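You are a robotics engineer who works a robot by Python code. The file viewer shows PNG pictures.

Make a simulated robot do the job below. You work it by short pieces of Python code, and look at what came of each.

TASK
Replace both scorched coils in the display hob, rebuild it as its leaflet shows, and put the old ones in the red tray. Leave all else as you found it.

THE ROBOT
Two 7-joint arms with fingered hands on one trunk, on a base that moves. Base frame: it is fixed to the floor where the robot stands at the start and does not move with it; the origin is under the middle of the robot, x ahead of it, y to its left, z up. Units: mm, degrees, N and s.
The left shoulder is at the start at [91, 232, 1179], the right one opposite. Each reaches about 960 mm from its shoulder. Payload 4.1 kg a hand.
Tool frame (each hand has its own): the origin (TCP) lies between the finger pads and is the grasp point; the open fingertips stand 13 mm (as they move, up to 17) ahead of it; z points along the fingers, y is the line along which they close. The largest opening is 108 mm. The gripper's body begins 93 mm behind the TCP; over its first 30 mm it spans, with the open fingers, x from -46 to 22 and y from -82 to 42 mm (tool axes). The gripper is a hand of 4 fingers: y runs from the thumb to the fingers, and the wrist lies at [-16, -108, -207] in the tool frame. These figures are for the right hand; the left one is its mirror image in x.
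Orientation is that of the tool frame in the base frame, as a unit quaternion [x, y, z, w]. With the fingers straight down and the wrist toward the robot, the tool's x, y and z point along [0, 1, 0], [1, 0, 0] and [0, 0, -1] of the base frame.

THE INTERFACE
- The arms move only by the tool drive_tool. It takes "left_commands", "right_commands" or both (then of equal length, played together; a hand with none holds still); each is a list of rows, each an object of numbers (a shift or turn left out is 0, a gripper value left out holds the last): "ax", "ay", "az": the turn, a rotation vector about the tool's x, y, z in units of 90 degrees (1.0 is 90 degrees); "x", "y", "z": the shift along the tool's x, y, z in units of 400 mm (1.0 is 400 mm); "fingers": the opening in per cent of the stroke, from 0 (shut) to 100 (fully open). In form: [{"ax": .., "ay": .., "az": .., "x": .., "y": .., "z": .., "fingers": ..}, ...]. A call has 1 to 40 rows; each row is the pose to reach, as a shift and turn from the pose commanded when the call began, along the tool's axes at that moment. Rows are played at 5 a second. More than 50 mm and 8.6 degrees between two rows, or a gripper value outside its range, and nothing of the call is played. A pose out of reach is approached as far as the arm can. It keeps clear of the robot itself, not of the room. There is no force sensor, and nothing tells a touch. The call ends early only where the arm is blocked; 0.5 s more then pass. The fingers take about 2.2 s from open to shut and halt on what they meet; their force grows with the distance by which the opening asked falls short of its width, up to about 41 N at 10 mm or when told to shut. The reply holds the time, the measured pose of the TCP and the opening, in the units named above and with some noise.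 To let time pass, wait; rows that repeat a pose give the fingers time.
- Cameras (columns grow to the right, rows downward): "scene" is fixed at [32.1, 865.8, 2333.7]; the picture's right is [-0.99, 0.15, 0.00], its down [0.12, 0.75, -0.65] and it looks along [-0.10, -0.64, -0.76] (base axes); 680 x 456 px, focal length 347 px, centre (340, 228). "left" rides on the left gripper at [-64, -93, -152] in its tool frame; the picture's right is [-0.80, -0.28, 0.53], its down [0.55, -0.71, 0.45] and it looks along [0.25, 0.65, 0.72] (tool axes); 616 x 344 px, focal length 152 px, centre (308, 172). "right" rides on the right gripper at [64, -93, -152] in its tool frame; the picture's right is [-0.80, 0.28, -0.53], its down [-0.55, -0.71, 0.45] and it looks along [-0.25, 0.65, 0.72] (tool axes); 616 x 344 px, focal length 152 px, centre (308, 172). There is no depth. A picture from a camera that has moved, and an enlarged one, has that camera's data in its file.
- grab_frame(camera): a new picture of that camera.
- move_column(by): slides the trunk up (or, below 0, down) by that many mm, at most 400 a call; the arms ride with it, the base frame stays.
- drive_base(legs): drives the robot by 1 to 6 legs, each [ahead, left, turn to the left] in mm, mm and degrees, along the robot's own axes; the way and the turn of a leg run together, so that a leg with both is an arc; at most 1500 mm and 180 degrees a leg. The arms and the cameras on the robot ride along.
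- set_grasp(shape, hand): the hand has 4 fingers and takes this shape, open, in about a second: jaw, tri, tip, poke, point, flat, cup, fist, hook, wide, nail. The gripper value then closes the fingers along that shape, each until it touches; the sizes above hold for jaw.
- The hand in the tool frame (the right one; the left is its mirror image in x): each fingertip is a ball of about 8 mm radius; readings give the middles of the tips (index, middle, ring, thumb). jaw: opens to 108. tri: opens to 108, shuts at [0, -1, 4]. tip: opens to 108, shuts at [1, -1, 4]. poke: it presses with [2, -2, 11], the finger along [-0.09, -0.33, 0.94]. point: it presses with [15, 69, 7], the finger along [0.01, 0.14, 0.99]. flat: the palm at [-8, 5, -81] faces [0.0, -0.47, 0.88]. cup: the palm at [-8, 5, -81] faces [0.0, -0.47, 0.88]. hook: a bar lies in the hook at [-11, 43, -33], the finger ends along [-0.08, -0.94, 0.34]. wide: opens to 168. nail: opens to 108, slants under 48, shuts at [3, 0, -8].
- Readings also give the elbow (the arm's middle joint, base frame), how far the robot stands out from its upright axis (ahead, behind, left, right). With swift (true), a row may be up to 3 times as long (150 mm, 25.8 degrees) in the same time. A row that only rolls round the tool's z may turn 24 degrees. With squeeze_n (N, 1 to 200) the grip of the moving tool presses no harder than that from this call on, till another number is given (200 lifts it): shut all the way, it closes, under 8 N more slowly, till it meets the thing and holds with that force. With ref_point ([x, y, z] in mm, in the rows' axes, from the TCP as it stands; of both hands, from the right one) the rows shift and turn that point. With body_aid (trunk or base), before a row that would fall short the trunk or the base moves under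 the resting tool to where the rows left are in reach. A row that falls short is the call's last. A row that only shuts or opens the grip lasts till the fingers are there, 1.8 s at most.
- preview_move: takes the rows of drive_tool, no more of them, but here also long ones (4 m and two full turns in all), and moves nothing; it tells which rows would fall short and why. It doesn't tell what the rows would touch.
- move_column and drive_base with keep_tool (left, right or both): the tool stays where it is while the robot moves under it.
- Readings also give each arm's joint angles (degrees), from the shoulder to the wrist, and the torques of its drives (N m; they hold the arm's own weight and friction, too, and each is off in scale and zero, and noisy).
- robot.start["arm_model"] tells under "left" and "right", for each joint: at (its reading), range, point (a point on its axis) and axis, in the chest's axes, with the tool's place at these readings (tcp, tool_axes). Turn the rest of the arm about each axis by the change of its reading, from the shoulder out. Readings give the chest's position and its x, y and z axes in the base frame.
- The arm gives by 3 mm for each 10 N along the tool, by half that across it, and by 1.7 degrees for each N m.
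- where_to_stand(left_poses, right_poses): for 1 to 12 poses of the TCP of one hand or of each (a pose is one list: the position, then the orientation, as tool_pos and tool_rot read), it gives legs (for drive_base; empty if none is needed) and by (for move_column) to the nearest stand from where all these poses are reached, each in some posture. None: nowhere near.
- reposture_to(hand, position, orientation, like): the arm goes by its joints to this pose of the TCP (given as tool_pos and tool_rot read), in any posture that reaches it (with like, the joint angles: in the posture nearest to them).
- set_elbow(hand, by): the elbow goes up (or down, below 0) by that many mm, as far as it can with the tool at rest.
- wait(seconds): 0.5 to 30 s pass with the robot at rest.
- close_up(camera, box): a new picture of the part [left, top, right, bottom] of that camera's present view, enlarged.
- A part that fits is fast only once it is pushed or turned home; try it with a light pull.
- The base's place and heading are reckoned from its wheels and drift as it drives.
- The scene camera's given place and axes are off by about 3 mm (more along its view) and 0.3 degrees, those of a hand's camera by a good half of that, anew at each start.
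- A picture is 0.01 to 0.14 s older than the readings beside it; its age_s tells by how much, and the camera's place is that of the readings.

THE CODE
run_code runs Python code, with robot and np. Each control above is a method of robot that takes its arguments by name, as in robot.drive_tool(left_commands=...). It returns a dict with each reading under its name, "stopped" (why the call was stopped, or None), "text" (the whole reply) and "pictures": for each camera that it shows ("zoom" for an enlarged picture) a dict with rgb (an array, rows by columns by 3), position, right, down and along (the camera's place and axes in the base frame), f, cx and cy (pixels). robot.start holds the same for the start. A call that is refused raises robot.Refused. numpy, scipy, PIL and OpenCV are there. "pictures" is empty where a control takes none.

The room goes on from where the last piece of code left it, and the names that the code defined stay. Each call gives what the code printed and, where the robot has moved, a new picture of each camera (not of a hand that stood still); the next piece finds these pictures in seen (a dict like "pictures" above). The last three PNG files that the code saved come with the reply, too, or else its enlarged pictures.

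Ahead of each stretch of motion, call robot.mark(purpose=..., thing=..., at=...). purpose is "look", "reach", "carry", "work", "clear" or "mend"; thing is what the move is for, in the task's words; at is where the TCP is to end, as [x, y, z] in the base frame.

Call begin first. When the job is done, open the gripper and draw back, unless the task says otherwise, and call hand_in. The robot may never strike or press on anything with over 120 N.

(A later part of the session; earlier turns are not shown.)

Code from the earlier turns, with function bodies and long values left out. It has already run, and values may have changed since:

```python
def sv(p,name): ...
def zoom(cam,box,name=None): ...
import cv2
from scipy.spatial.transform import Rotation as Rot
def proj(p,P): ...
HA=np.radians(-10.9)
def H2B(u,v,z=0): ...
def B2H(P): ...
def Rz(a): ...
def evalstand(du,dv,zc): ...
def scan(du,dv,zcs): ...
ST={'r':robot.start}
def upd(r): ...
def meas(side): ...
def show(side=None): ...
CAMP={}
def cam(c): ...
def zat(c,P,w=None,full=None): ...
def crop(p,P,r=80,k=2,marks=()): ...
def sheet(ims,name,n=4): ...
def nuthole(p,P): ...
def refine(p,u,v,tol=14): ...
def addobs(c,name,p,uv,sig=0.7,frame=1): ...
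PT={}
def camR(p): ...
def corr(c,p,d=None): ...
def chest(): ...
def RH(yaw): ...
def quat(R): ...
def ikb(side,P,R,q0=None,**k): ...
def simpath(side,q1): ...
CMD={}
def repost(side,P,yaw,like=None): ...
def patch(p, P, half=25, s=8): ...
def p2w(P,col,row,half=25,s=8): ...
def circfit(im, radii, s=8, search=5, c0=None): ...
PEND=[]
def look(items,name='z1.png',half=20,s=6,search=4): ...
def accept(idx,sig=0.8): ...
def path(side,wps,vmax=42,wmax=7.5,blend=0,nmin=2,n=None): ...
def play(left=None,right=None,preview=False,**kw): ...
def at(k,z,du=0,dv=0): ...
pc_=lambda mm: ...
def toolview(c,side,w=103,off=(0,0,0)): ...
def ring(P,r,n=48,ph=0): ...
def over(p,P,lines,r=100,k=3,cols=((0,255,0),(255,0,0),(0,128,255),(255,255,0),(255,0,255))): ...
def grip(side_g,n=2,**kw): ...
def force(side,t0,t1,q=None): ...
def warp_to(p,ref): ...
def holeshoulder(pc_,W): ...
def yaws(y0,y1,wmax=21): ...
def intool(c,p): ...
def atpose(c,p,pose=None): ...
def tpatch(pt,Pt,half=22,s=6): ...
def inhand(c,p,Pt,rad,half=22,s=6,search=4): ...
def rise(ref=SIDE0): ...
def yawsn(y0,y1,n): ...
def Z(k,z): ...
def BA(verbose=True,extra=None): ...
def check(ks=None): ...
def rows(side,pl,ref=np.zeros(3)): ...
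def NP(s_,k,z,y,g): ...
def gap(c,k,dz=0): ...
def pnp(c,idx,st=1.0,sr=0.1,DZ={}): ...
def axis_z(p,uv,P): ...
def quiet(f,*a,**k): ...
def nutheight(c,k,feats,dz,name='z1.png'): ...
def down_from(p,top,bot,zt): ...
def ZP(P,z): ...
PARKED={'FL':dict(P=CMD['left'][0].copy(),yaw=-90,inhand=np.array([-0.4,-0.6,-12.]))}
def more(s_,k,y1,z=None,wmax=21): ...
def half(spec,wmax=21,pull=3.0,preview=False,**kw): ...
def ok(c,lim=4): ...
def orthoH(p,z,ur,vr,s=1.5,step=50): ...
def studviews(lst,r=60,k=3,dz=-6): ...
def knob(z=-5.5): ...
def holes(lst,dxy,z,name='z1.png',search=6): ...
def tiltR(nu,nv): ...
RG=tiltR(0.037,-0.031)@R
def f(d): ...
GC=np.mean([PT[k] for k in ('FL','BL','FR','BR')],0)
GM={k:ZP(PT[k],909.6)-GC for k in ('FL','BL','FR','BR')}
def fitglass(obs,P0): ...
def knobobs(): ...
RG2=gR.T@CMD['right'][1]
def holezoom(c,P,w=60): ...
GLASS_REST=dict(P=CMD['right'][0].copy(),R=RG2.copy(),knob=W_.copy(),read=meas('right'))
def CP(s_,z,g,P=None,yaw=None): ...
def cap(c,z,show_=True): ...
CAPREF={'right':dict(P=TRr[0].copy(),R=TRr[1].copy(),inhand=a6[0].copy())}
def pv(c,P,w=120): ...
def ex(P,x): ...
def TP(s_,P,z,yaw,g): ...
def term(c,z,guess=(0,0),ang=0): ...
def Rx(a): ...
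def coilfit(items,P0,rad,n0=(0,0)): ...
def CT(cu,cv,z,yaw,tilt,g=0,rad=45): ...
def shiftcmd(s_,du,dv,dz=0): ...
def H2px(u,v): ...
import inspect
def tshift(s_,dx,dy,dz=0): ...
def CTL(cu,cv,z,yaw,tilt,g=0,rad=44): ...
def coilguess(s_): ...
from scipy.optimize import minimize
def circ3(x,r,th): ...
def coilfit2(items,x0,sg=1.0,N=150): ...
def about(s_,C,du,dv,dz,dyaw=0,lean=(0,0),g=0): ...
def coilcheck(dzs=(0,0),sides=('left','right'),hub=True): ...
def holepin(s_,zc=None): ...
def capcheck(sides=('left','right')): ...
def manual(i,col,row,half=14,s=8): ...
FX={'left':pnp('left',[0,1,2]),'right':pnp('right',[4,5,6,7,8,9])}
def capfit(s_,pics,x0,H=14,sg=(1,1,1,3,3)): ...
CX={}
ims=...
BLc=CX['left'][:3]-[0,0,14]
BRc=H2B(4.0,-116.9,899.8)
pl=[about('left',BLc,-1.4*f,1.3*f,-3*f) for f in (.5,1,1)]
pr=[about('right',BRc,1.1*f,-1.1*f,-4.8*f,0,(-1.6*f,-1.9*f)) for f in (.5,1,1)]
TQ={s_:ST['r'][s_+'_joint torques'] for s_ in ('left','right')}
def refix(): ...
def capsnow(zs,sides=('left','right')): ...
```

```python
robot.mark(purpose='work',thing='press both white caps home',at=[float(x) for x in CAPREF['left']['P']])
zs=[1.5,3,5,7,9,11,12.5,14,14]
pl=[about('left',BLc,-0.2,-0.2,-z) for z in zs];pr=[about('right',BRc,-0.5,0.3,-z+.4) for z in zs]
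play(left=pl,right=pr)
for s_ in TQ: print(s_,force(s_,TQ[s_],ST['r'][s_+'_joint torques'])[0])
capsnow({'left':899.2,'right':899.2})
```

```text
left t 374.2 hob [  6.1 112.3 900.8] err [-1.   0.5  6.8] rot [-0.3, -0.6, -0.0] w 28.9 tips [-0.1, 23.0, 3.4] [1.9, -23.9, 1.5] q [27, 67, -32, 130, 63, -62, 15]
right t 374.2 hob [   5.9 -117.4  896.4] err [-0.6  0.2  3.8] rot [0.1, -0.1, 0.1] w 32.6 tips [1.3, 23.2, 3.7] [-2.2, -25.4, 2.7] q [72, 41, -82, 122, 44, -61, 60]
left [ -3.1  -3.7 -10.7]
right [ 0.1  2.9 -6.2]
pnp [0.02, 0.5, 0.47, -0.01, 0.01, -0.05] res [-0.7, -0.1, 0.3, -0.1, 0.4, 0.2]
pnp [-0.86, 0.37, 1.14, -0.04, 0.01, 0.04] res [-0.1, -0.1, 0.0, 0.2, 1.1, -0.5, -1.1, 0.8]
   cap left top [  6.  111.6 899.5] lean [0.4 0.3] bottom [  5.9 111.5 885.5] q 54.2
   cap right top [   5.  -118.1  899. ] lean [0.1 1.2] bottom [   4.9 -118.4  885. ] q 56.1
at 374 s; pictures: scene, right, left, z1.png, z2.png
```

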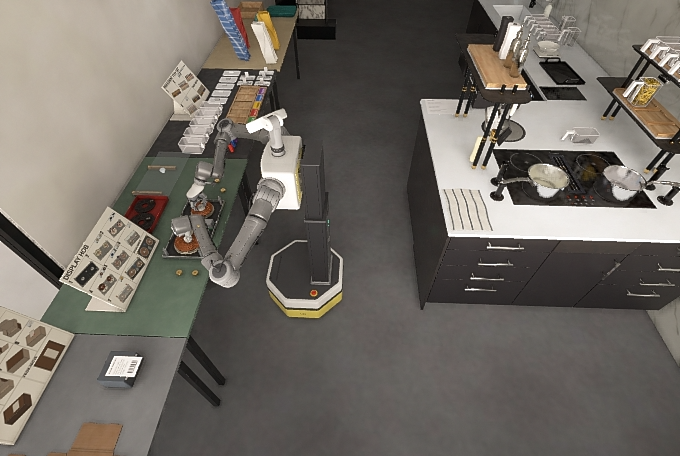

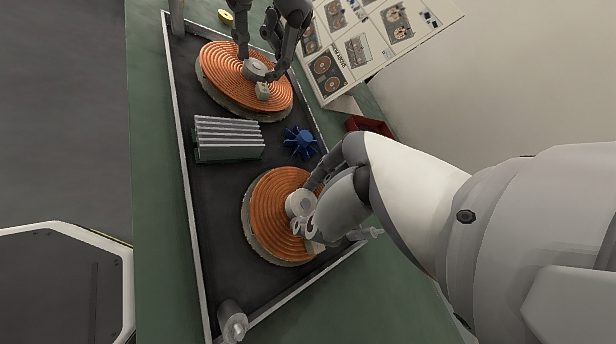

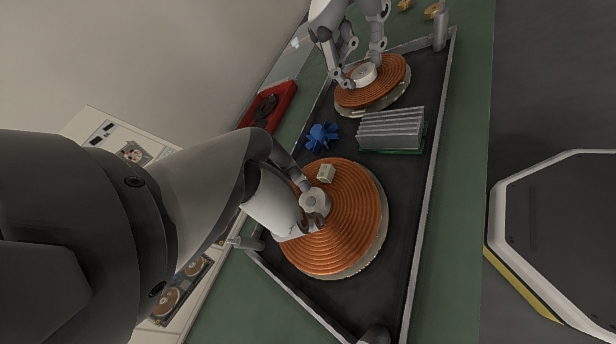

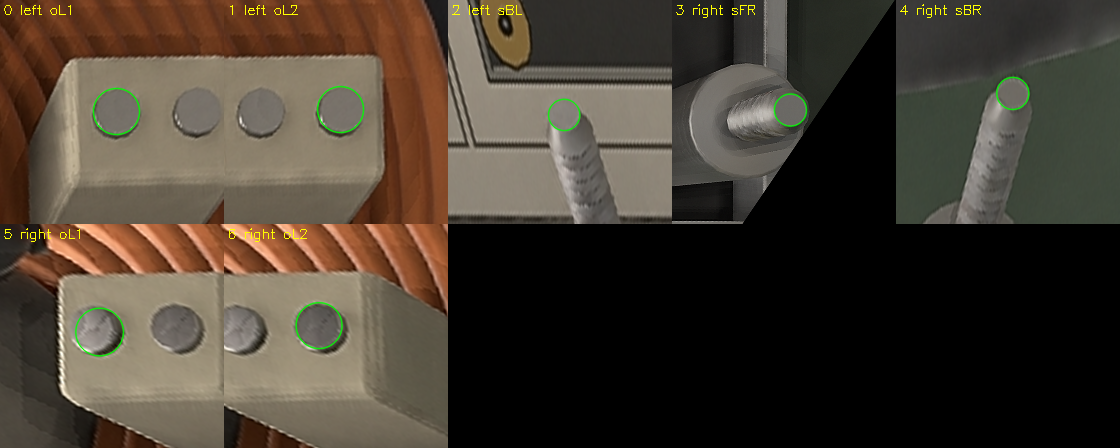

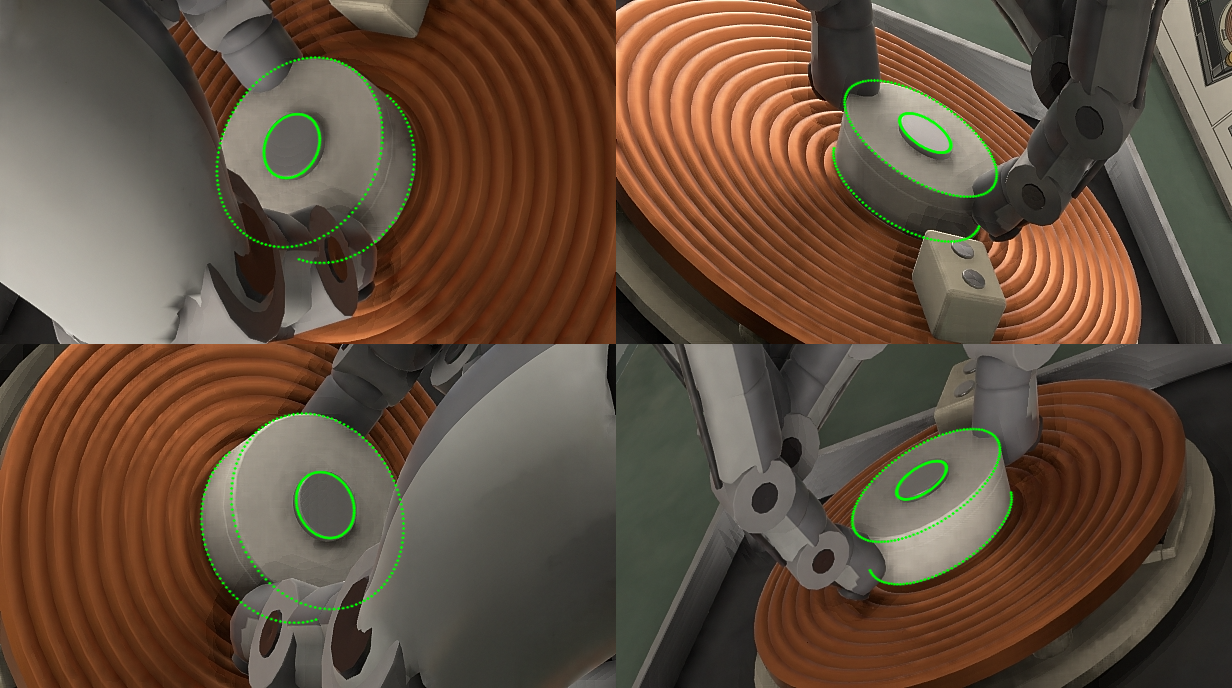

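```python
pl=[about('left',BLc,0,0,-z) for z in (1.5,3,3)];pr=[about('right',BRc,0,0,-z) for z in (2,4,4)]
play(left=pl,right=pr)
for s_ in TQ: print(s_,force(s_,TQ[s_],ST['r'][s_+'_joint torques'])[0])
capsnow({'left':899.2,'right':899.2})
```

```text
left t 375.3 hob [  6.3 112.1 900.5] err [-0.8  0.3  9.5] rot [-0.1, -0.7, 0.3] w 29.7 tips [0.2, 22.5, 3.8] [2.2, -25.0, 2.8] q [27, 67, -32, 130, 62, -62, 15]
right t 375.3 hob [   5.8 -116.   896.4] err [-0.7  1.6  7.8] rot [0.6, -0.4, 0.4] w 32.7 tips [0.0, 21.8, 2.8] [-2.2, -25.4, 2.7] q [72, 41, -82, 122, 44, -61, 60]
left [ -0.9  -6.4 -15.7]
right [ -0.2   1.8 -14.6]
pnp [-0.08, -0.84, 0.62, 0.03, 0.01, -0.09] res [-0.8, -0.3, 0.2, -0.2, 0.5, 0.4]
pnp [-0.81, -0.1, -0.7, -0.01, 0.01, 0.01] res [-0.1, -0.1, 0.2, 0.1, 0.6, -0.8, -0.8, 0.9]
   cap left top [  6.2 111.6 899.4] lean [0.3 0.3] bottom [  6.1 111.5 885.4] q 52.5
   cap right top [   4.9 -118.1  899.1] lean [1.1 1. ] bottom [   4.7 -118.3  885.1] q 56.1
at 375 s; pictures: scene, z1.png, z2.png
```

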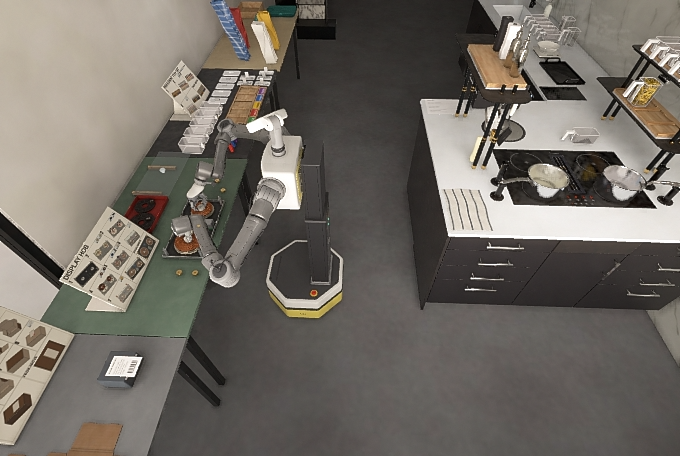

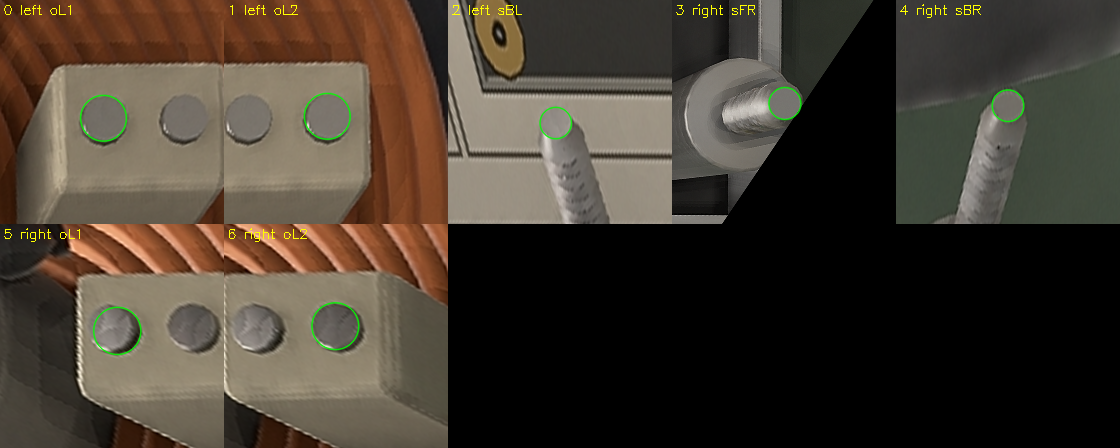

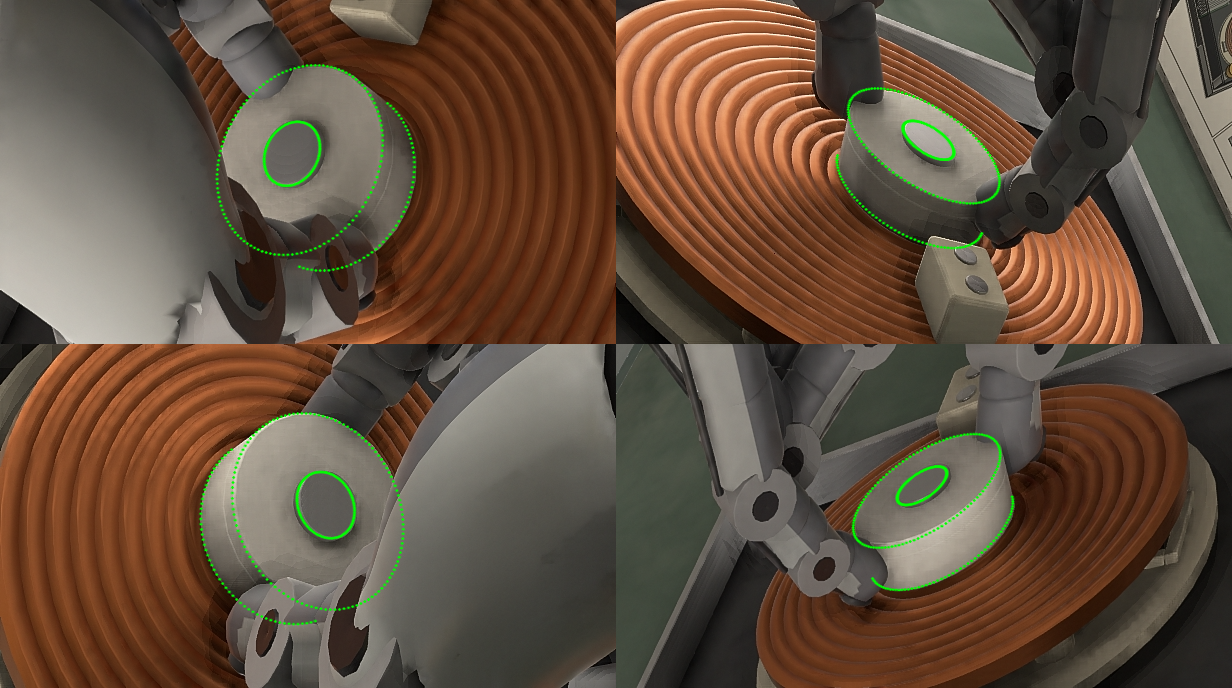

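```python
pl=[about('left',BLc,0,0,z) for z in (4,8,11.3,11.3)];pr=[about('right',BRc,0,0,z) for z in (3.5,7,9.6,9.6)]
play(left=pl,right=pr)
for s_ in TQ: print(s_,force(s_,TQ[s_],ST['r'][s_+'_joint torques'])[0])
capsnow({'left':899.2,'right':899.2})
```

```text
left t 376.6 hob [  7.4 112.1 901.5] err [ 0.3  0.3 -0.8] rot [-0.3, -0.0, -0.0] w 29.5 tips [0.2, 22.5, 3.8] [2.1, -23.1, 2.4] q [27, 67, -32, 130, 63, -63, 15]
right t 376.6 hob [   6.5 -117.   897.4] err [-0.   0.6 -0.8] rot [0.1, 0.3, 0.0] w 32.3 tips [0.6, 21.6, 2.8] [-2.2, -25.4, 2.7] q [73, 41, -82, 122, 45, -62, 60]
left [-5.4  1.6  4.2]
right [ 3.2 -0.4  1.9]
pnp [0.44, 0.16, 0.71, 0.0, 0.03, -0.03] res [-0.6, -0.1, 0.3, 0.1, 0.3, 0.1]
pnp [0.28, -1.26, 0.99, 0.04, 0.0, 0.0] res [0.0, -0.0, -0.1, -0.0, 0.5, -0.2, -0.5, 0.2]
   cap left top [  6.1 111.6 899.5] lean [0.4 0.4] bottom [  6.  111.4 885.5] q 53.3
   cap right top [   4.8 -118.2  899.2] lean [0.1 1.1] bottom [   4.8 -118.5  885.2] q 56.3
at 377 s; pictures: scene, z1.png, z2.png
```

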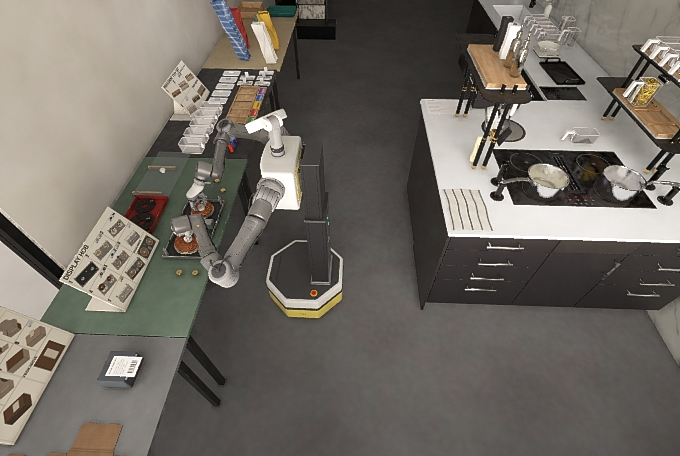

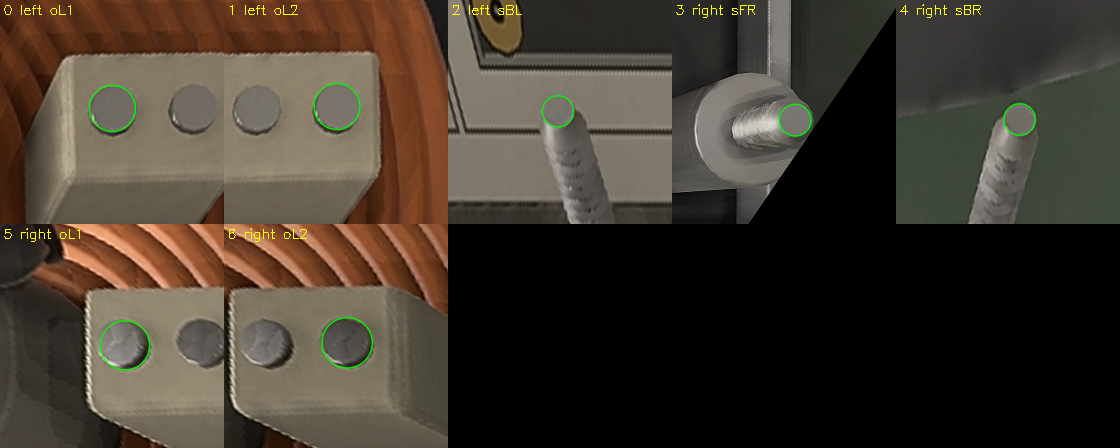

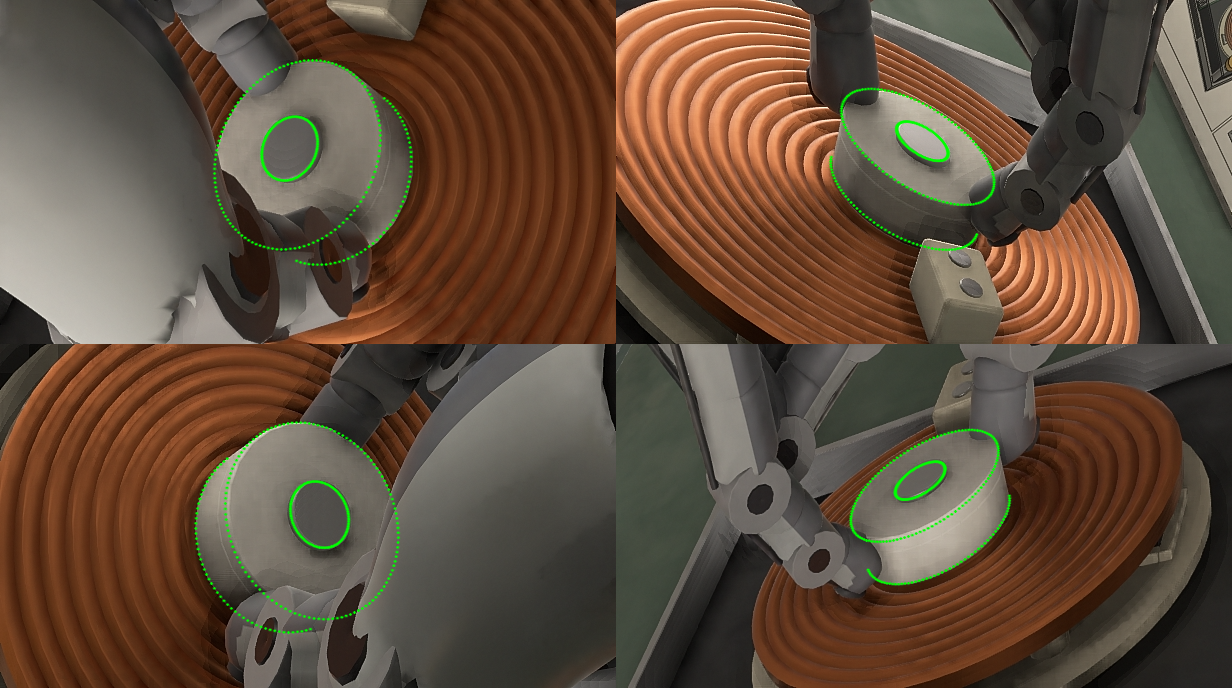

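```python
print(GLASS_REST,GM,GC,B2H(GC) if len(GC)==3 else '')
print(np.degrees(Rot.from_matrix(RG2@RH(0).T).as_rotvec()),np.degrees(Rot.from_matrix(RG@RH(0).T).as_rotvec()))
print(PARKED)
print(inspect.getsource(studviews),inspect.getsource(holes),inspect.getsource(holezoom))
print(ST['r']['left_elbow'],ST['r']['right_elbow'])
```

```text
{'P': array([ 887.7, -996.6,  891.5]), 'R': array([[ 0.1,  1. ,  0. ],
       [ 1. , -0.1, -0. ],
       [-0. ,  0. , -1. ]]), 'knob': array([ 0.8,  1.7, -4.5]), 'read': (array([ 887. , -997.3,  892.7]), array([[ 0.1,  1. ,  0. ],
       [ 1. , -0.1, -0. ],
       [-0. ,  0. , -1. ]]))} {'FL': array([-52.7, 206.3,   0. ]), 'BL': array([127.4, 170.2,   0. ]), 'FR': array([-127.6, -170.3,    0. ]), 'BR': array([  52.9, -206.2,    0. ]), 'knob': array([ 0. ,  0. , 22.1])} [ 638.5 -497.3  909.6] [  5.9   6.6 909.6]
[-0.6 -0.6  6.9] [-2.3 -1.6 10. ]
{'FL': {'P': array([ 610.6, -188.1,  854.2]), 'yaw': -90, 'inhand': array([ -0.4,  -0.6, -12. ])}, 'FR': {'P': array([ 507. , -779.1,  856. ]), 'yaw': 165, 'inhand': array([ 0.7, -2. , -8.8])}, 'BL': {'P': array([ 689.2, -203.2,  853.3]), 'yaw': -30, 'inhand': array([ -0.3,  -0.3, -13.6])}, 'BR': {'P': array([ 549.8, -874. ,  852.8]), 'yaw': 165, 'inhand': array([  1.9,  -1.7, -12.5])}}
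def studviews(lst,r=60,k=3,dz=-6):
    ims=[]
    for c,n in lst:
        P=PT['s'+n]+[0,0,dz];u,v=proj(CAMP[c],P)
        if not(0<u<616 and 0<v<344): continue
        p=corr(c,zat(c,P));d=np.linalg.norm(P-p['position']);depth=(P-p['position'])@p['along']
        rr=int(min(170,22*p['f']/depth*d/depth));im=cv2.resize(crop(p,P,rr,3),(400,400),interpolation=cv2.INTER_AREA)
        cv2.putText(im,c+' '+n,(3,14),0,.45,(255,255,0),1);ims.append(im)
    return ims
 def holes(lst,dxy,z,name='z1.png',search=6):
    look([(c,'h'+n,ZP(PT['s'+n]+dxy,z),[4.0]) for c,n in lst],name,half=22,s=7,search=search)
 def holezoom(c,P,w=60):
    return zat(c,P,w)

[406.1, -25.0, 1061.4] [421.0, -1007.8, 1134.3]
at 377 s; pictures: none, as the robot has not moved
```

```python
robot.mark(purpose='clear',thing='the two white caps',at=[float(x) for x in ZP(CMD['right'][0],950)])
play(**{s_:[(CMD[s_][0]-[0,0,1.2],CMD[s_][1],g) for g in (0,pc_(42),pc_(50),pc_(52))] for s_ in ('left','right')})
KR=GLASS_REST['P']+GLASS_REST['R']@np.array([0.8,1.7,0]);print(B2H(KR))
robot.mark(purpose='reach',thing='knob of the glass top',at=[float(x) for x in ZP(KR,891.5)])
PKn=ZP(KR,0)-RH(7)@np.array([0.0,0.5,0])
P,R=CMD['right']
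pr=path('right',[(ZP(P,915),R,pc_(52),12),(ZP(P,960),RH(42),pc_(52),25),(ZP(PKn,960),RH(9),pc_(48)),(ZP(PKn,915),RH(7),pc_(48),20)],blend=0.8)
P,R=CMD['left']
pl=path('left',[(ZP(P,918),R,pc_(52),12),(ZP(P,955),RH(-44),pc_(52),22),(ZP(PARKED['BL']['P'],955),RH(-31),pc_(44),28),(ZP(PARKED['BL']['P'],935),RH(-30),pc_(44),12)],blend=0.8)
print(len(pl),len(pr))
play(left=pl,right=pr)
W_,im=knob(915-891.5-4.5);sv({'rgb':im},'z1.png')
```

```text
left t 379.1 hob [  6.2 110.9 901. ] err [-0.9 -0.9 -0.1] rot [-0.1, -0.1, -0.0] w 52.2 tips [0.5, 33.6, 3.8] [2.3, -34.3, 3.2] q [27, 67, -32, 130, 63, -63, 16]
right t 379.1 hob [   7.4 -117.3  897.6] err [0.9 0.2 0.6] rot [0.0, 0.2, 0.1] w 52.0 tips [0.8, 33.3, 4.6] [-3.1, -34.1, 2.6] q [72, 41, -82, 122, 45, -61, 60]
[ 346.6 -435.5  891.5]
13 18
left t 383.9 hob [  0.5 302.4 934.6] err [ 0.5 -2.6 -0.4] rot [0.2, 0.1, -0.1] w 44.6 tips [0.3, 29.5, 4.0] [3.1, -29.8, 3.2] q [7, 88, -13, 121, 81, -49, 6]
right t 383.9 hob [ 345.6 -434.3  912.4] err [-0.5  1.3 -2.6] rot [0.3, -0.2, 0.2] w 49.4 tips [0.0, 32.1, 4.1] [-2.7, -33.2, 2.7] q [76, 40, -76, 52, 75, -46, 25]
   knob [-2.8  2.4 19. ] 1.023 13
at 384 s; pictures: scene, right, left, z1.png
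```

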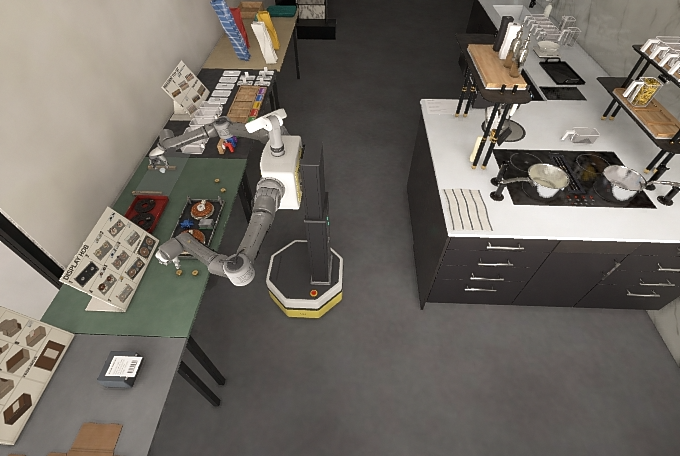

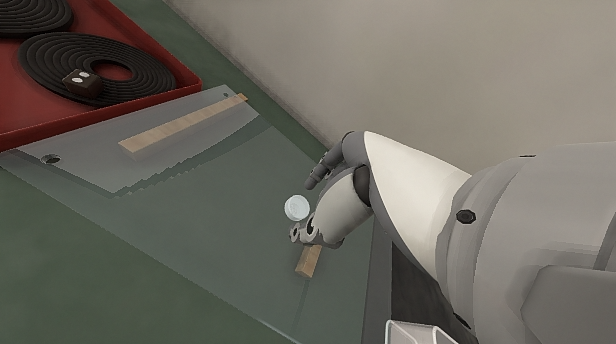

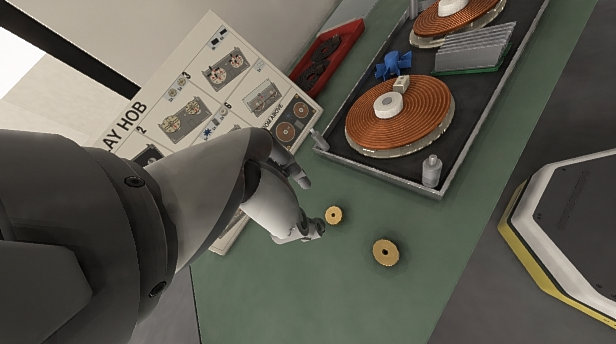

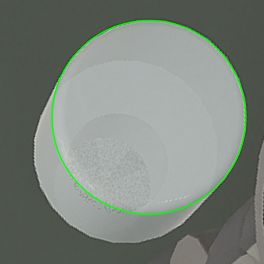

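```python
a=tshift('right',-0.8,0,22.5)
play(right=path('right',[a+(pc_(46),9)]))
W_,im=knob(-4.5);sv({'rgb':im},'z1.png')
cam('left');sv(zoom('left',[320,0,560,170]),'z2.png');sv(zoom('scene',[160,185,240,270]),'z3.png')
```

```text
right t 384.9 hob [ 346.2 -436.1  892.2] err [ 0.   0.3 -0.3] rot [0.3, -0.0, 0.1] w 47.4 tips [0.0, 30.7, 3.9] [-2.9, -30.7, 3.8] q [75, 38, -76, 49, 75, -44, 24]
   knob [-0.5  0.  -4.5] 0.999 10
at 385 s; pictures: scene, right, z1.png, z2.png, z3.png
```

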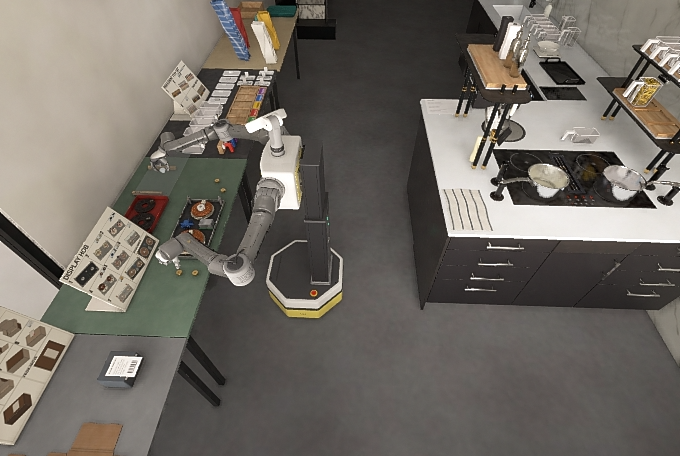

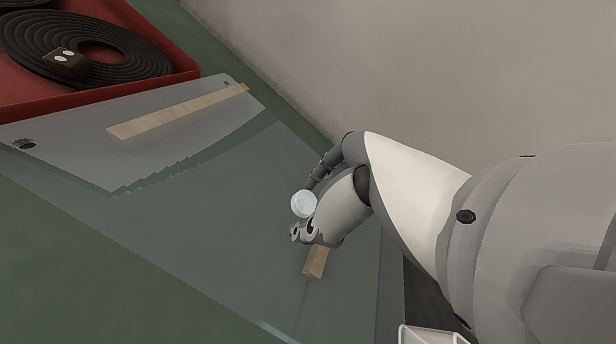

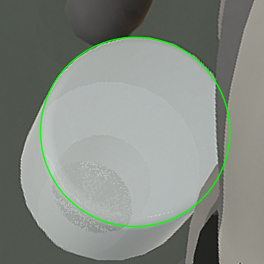

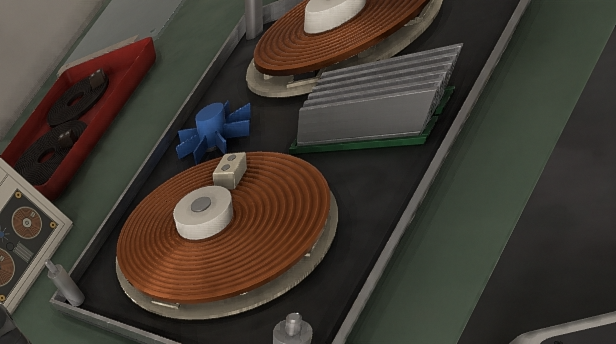

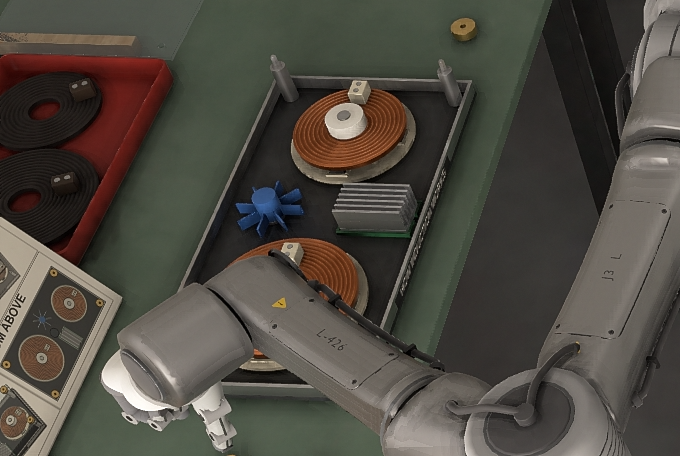

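```python
a=tshift('right',0,-0.3,0.7)
play(right=[a+(pc_(40),)]+[a+(0,)]*3,squeeze_n=30)
W_,im=knob(-4.5)
TQ['right']=ST['r']['right_joint torques']
robot.mark(purpose='carry',thing='glass top onto its four studs',at=[float(x) for x in H2B(5.7,7,926)])
P,R=CMD['right']
play(right=[(P+[0,0,z],R,0) for z in (1.5,4,8,13,19,25,30)])
print(force('right',TQ['right'],ST['r']['right_joint torques'])[0])
W_,im2=knob(-4.5);sheet([im,im2],'z1.png',2)
```

```text
right t 386.9 hob [ 345.9 -434.2  892.7] err [-0.   2.2  0.9] rot [0.3, -0.0, 0.6] w 26.4 tips [2.4, 20.6, 3.6] [-1.0, -20.7, 2.1] q [75, 38, -76, 49, 75, -44, 24]
   knob [-1.4  0.4 -4.5] 1.008 9
right t 389.6 hob [ 346.2 -435.5  921.9] err [0.3 0.9 0.1] rot [0.0, 0.0, 0.1] w 25.7 tips [1.1, 20.8, 4.1] [-1.2, -20.2, 3.0] q [76, 40, -75, 52, 75, -47, 25]
[2.3 2.8 5.5]
   knob [-1.8 -0.2 -4.5] 1.009 8
at 390 s; pictures: scene, right, z1.png
```

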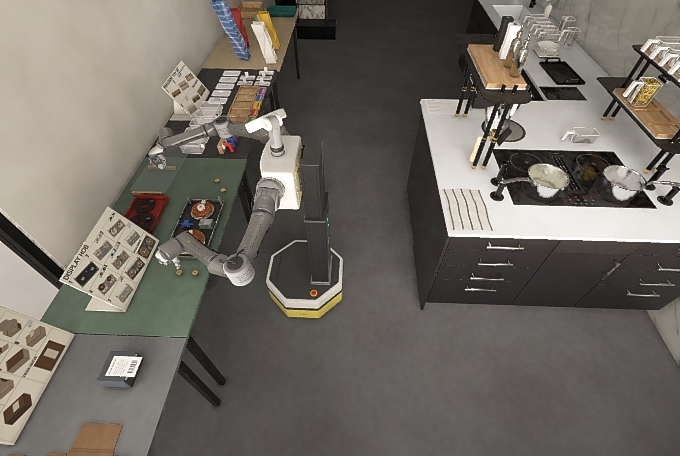

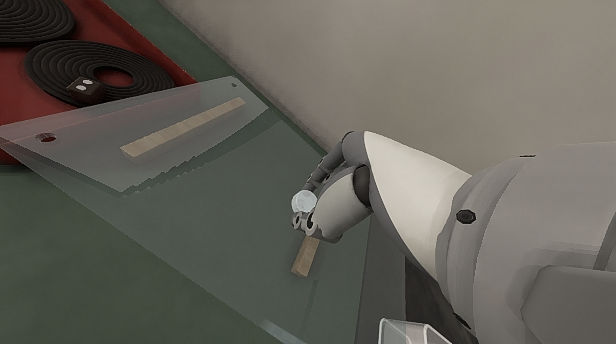

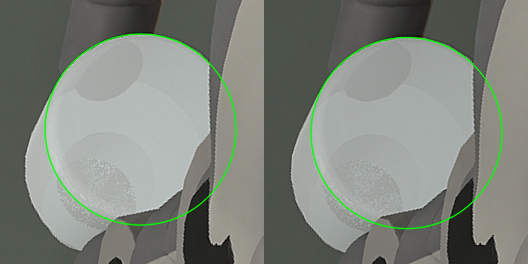

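```python
cam('right')
za=zoom('right',[0,109,102.7,166.3]);zb=zoom('right',[180,56,282.7,113.3])
zc_=zoom('scene',[120,145,205,202])
sheet([za['rgb'],zb['rgb']],'z1.png',2);sv(zc_,'z2.png')
```

```text
at 390 s; pictures: z1.png, z2.png
```

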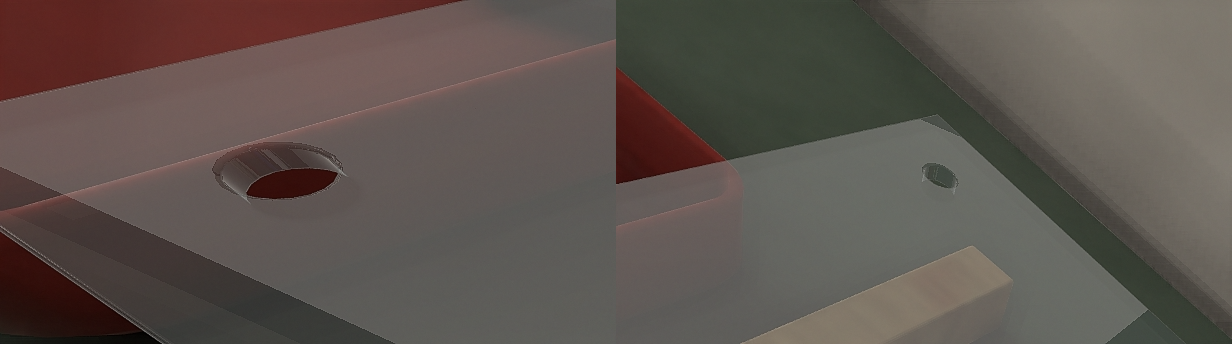

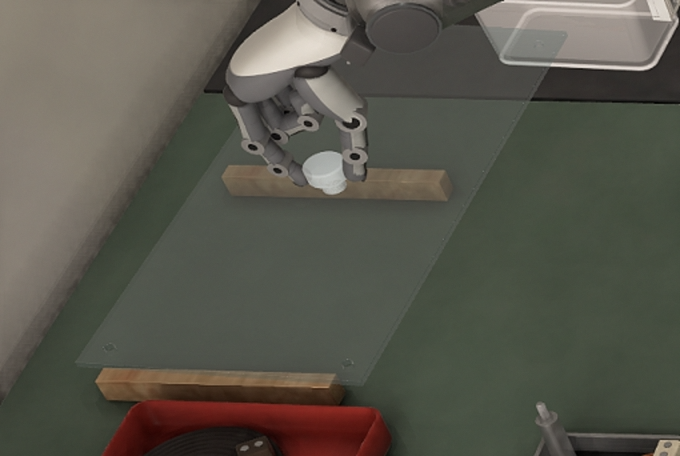

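```python
obs=[(corr('right',za),np.array([278,170.]),'FL',2),(corr('right',zb),np.array([939.5-616,175.]),'BL',1),knobobs(),
     (corr('scene',zc_),np.array([348,363.]),'FL',3),(corr('scene',zc_),np.array([109,348.]),'BL',3),(corr('scene',zc_),np.array([538,43.]),'FR',3)]
gt,gR=fitglass(obs,H2B(346,-436,904))
```

```text
glass [ 346.  -437.5  905.5] rot(u,v,z) [-0.5, -0.26, -2.71] res [-0.0, 0.1, 0.1, 0.0, -0.1, -0.3, -0.0, -0.0, 0.5, -0.2, 0.0, 0.1]
   holes {'FL': [264.5, -240.8, 903.4], 'BL': [447.9, -250.8, 904.3], 'FR': [244.0, -624.2, 906.7], 'BR': [427.8, -634.0, 907.6]}
at 390 s; pictures: 1072_zoom.png
```

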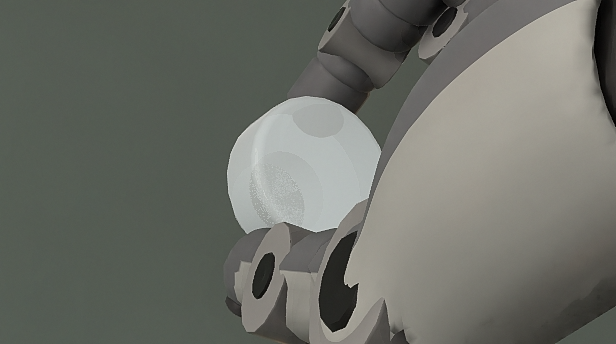

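```python
def gpose(t,gt_=None,gR_=None,f=1.0):
    gt_=gt if gt_ is None else gt_;gR_=gR if gR_ is None else gR_
    P,R=CMD['right'];T=Rot.from_rotvec(f*Rot.from_matrix(gR_.T).as_rotvec()).as_matrix()
    return (np.array(t)+T@(P-gt_),T@R,0)
pr=path('right',[gpose(ZP(gt,955),f=.4)+(16,),gpose(H2B(70,-170,962))+(30,),gpose(ZP(GC,958))+(26,),gpose(ZP(GC,936))+(9,)],blend=1.5)
print(len(pr))
play(right=pr)
cam('left');cam('right');cam('scene')
ims=studviews([('left','FL'),('left','BL'),('right','FL'),('right','BL'),('right','BR'),('right','FR'),('left','FR'),('left','BR')],dz=8)
sheet(ims,'z1.png',3)
```

```text
27
right t 396.2 hob [  7.5   8.  951.1] err [ 1.8  0.4 -1.2] rot [-0.0, -0.0, -0.0] w 25.5 tips [1.1, 20.8, 4.1] [-1.1, -19.7, 1.8] q [85, 19, -82, 112, 46, -89, 102]
at 396 s; pictures: scene, right, z1.png
```

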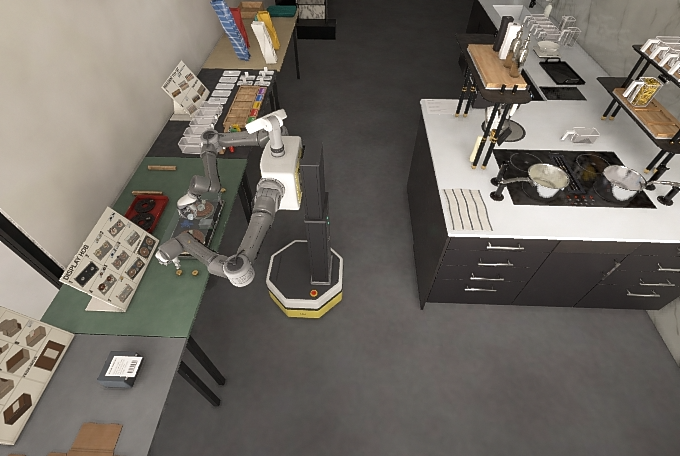

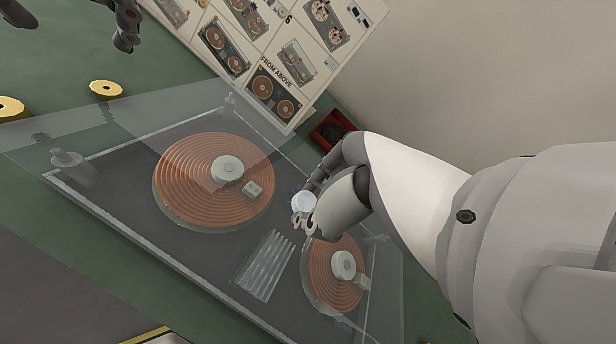

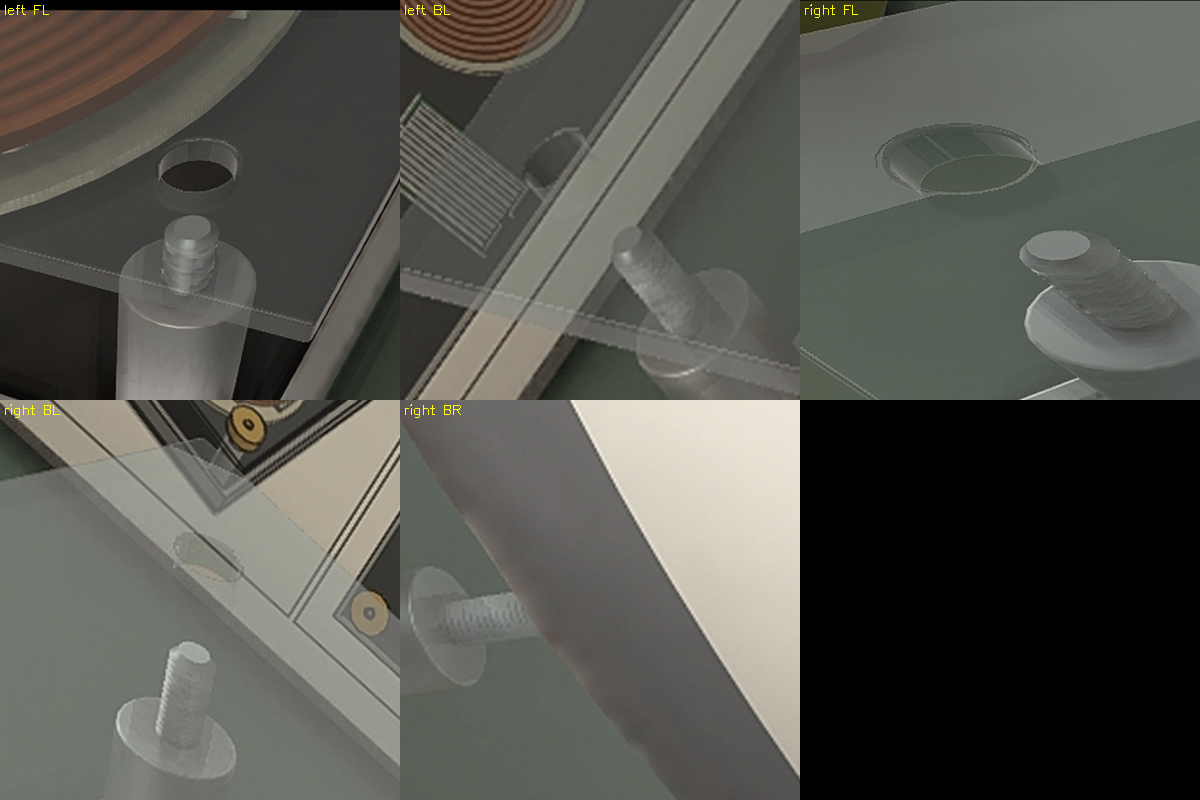

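```python
GV=[]
def gviews(lst,zc,name='z1.png',glass=None,w=16):
    GV.clear();ims=[]
    for c,n in lst:
        P=ZP(PT['s'+n],zc);u,v=proj(CAMP[c],P)
        if c!='scene' and not(0<u<616 and 0<v<344): continue
        raw=zat(c,P);p=corr(c,raw);d=np.linalg.norm(P-p['position']);al=(P-p['position'])/d
        up=np.array([0,0,1.]);rt=np.cross(al,up);rt/=np.linalg.norm(rt);dn=np.cross(al,rt);f=200*d/w
        V=dict(position=p['position'],right=rt,down=dn,along=al,f=f,cx=200,cy=200)
        X,Y=np.meshgrid(np.arange(400)+.5,np.arange(400)+.5);Q=p['position']+d*(al+((X-200)/f)[...,None]*rt+((Y-200)/f)[...,None]*dn)
        uv=proj(p,Q).astype(np.float32);im=cv2.remap(p['rgb'],uv[...,0]-.5,uv[...,1]-.5,cv2.INTER_CUBIC)
        lo,hi=np.percentile(im[60:340,100:300],[0.5,99.5]);im=np.clip((im.astype(np.float32)-lo)*230/(hi-lo)+10,0,255).astype(np.uint8)
        q=proj(V,PT['s'+n]);cv2.drawMarker(im,(int(q[0]),int(q[1])),(255,0,0),0,7,1)
        if glass is not None:
            q=proj(V,glass[0]+glass[1]@GM[n]);cv2.drawMarker(im,(int(q[0]),int(q[1])),(0,255,0),0,7,1)
        cv2.putText(im,f'{len(GV)} {c} {n}',(3,14),0,.45,(255,255,0),1);ims.append(im);GV.append((c,n,raw,V))
    sheet(ims,name,3)
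def gpick(i,xy):
    c,n,raw,V=GV[i];x,y=xy[0]-400*(i%3),xy[1]-400*(i//3)
    Q=V['position']+200*(V['along']+(x-200)/V['f']*V['right']+(y-200)/V['f']*V['down']);return proj(corr(c,raw),Q)
gviews([('left','FL'),('left','BL'),('right','FL'),('right','BL'),('scene','FR'),('scene','BR')],926)
```

```text
at 396 s; pictures: z1.png
```

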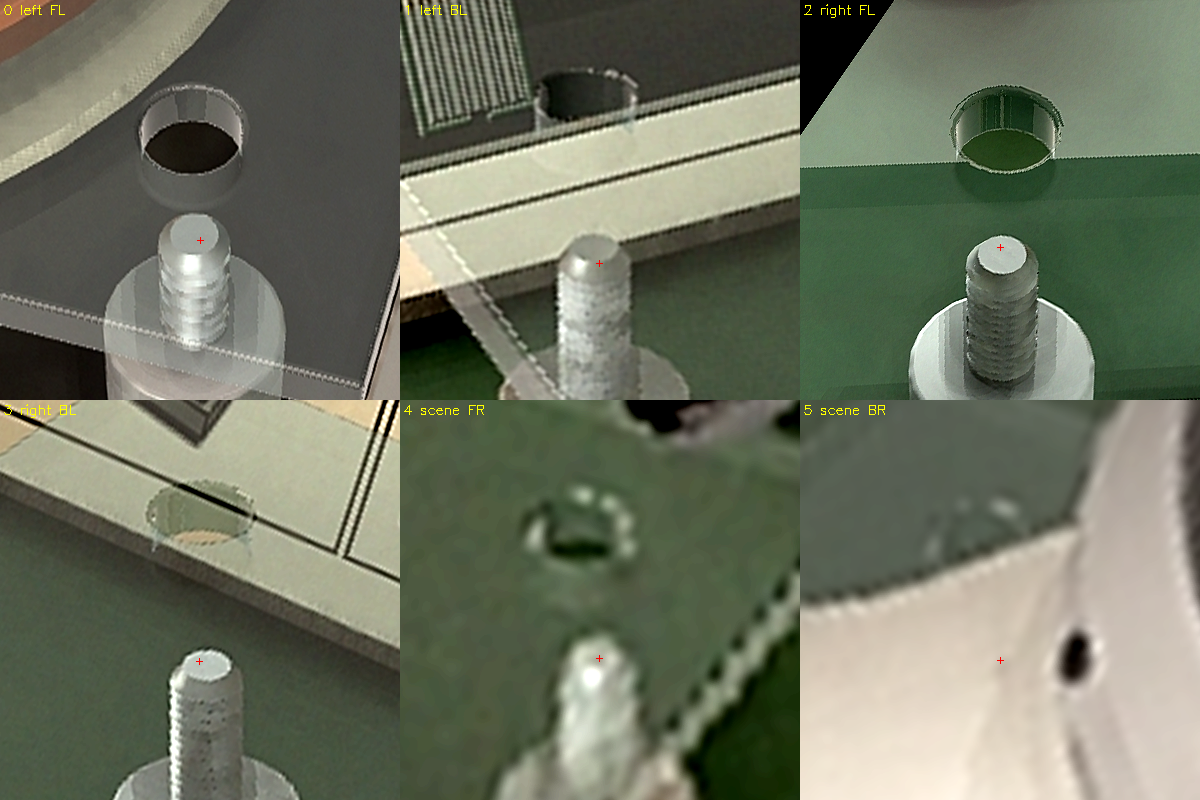

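```python
def gfit(picks,z0):
    obs=[]
    for i,(h,s_) in picks.items():
        c,n,raw,V=GV[i];p=corr(c,raw);uv=gpick(i,h)-(gpick(i,s_)-proj(p,PT['s'+n]))
        d=np.linalg.norm(PT['s'+n]-p['position']);dep=(PT['s'+n]-p['position'])@p['along']
        obs.append((p,uv,n,(0.25 if c!='scene' else 0.6)*p['f']/dep*d/dep))
    o=knobobs();obs.append(o[:3]+(8,))
    t,Rr=fitglass(obs,ZP(GC,z0))
    print('   holes-studs',{k:(B2H(t+Rr@GM[k])-B2H(PT['s'+k])).round(1).tolist() for k in ('FL','BL','FR','BR')});return t,Rr
gt,gR=gfit({0:((193,128),(194.5,234)),1:((586,97),(595,248)),2:((1006,129),(1002,255)),3:((202,513),(207,665)),4:((580,526),(600,652)),5:((977,530),(1000,655))},935)
```

```text
glass [  6.9   6.9 933.7] rot(u,v,z) [0.38, 0.26, 0.23] res [-0.3, -0.0, 0.1, -0.1, -0.0, 0.4, -0.2, -0.2, -0.0, -0.6, 0.2, 0.4, -0.4, 0.1]
   holes {'FL': [-84.6, 199.1, 935.3], 'BL': [99.1, 198.5, 934.5], 'FR': [-85.5, -184.9, 932.8], 'BR': [98.6, -185.2, 932.0]}
   holes-studs {'FL': [0.2, -0.1, 15.5], 'BL': [0.2, 0.7, 14.7], 'FR': [1.7, -0.1, 13.0], 'BR': [1.8, 0.7, 12.2]}
at 396 s; pictures: 1089_zoom.png
```

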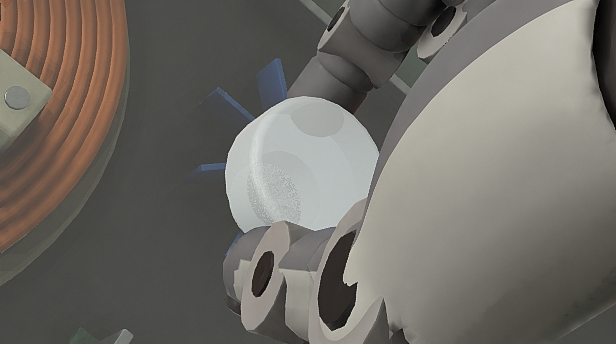

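```python
play(right=path('right',[gpose(ZP(GC,925.8)+(H2B(0.2,0)-H2B(0,0)))+(4,)]))
cam('left');cam('right');cam('scene')
gviews([('left','FL'),('left','BL'),('right','FL'),('right','BL'),('scene','FR'),('scene','BR')],922)
```

```text
right t 397.3 hob [  4.8   7.8 944.1] err [-0.   0.3 -0.3] rot [0.3, 0.2, 0.2] w 25.4 tips [1.1, 20.8, 4.1] [-0.2, -19.9, 3.1] q [84, 19, -83, 112, 45, -89, 102]
at 397 s; pictures: scene, right, z1.png
```

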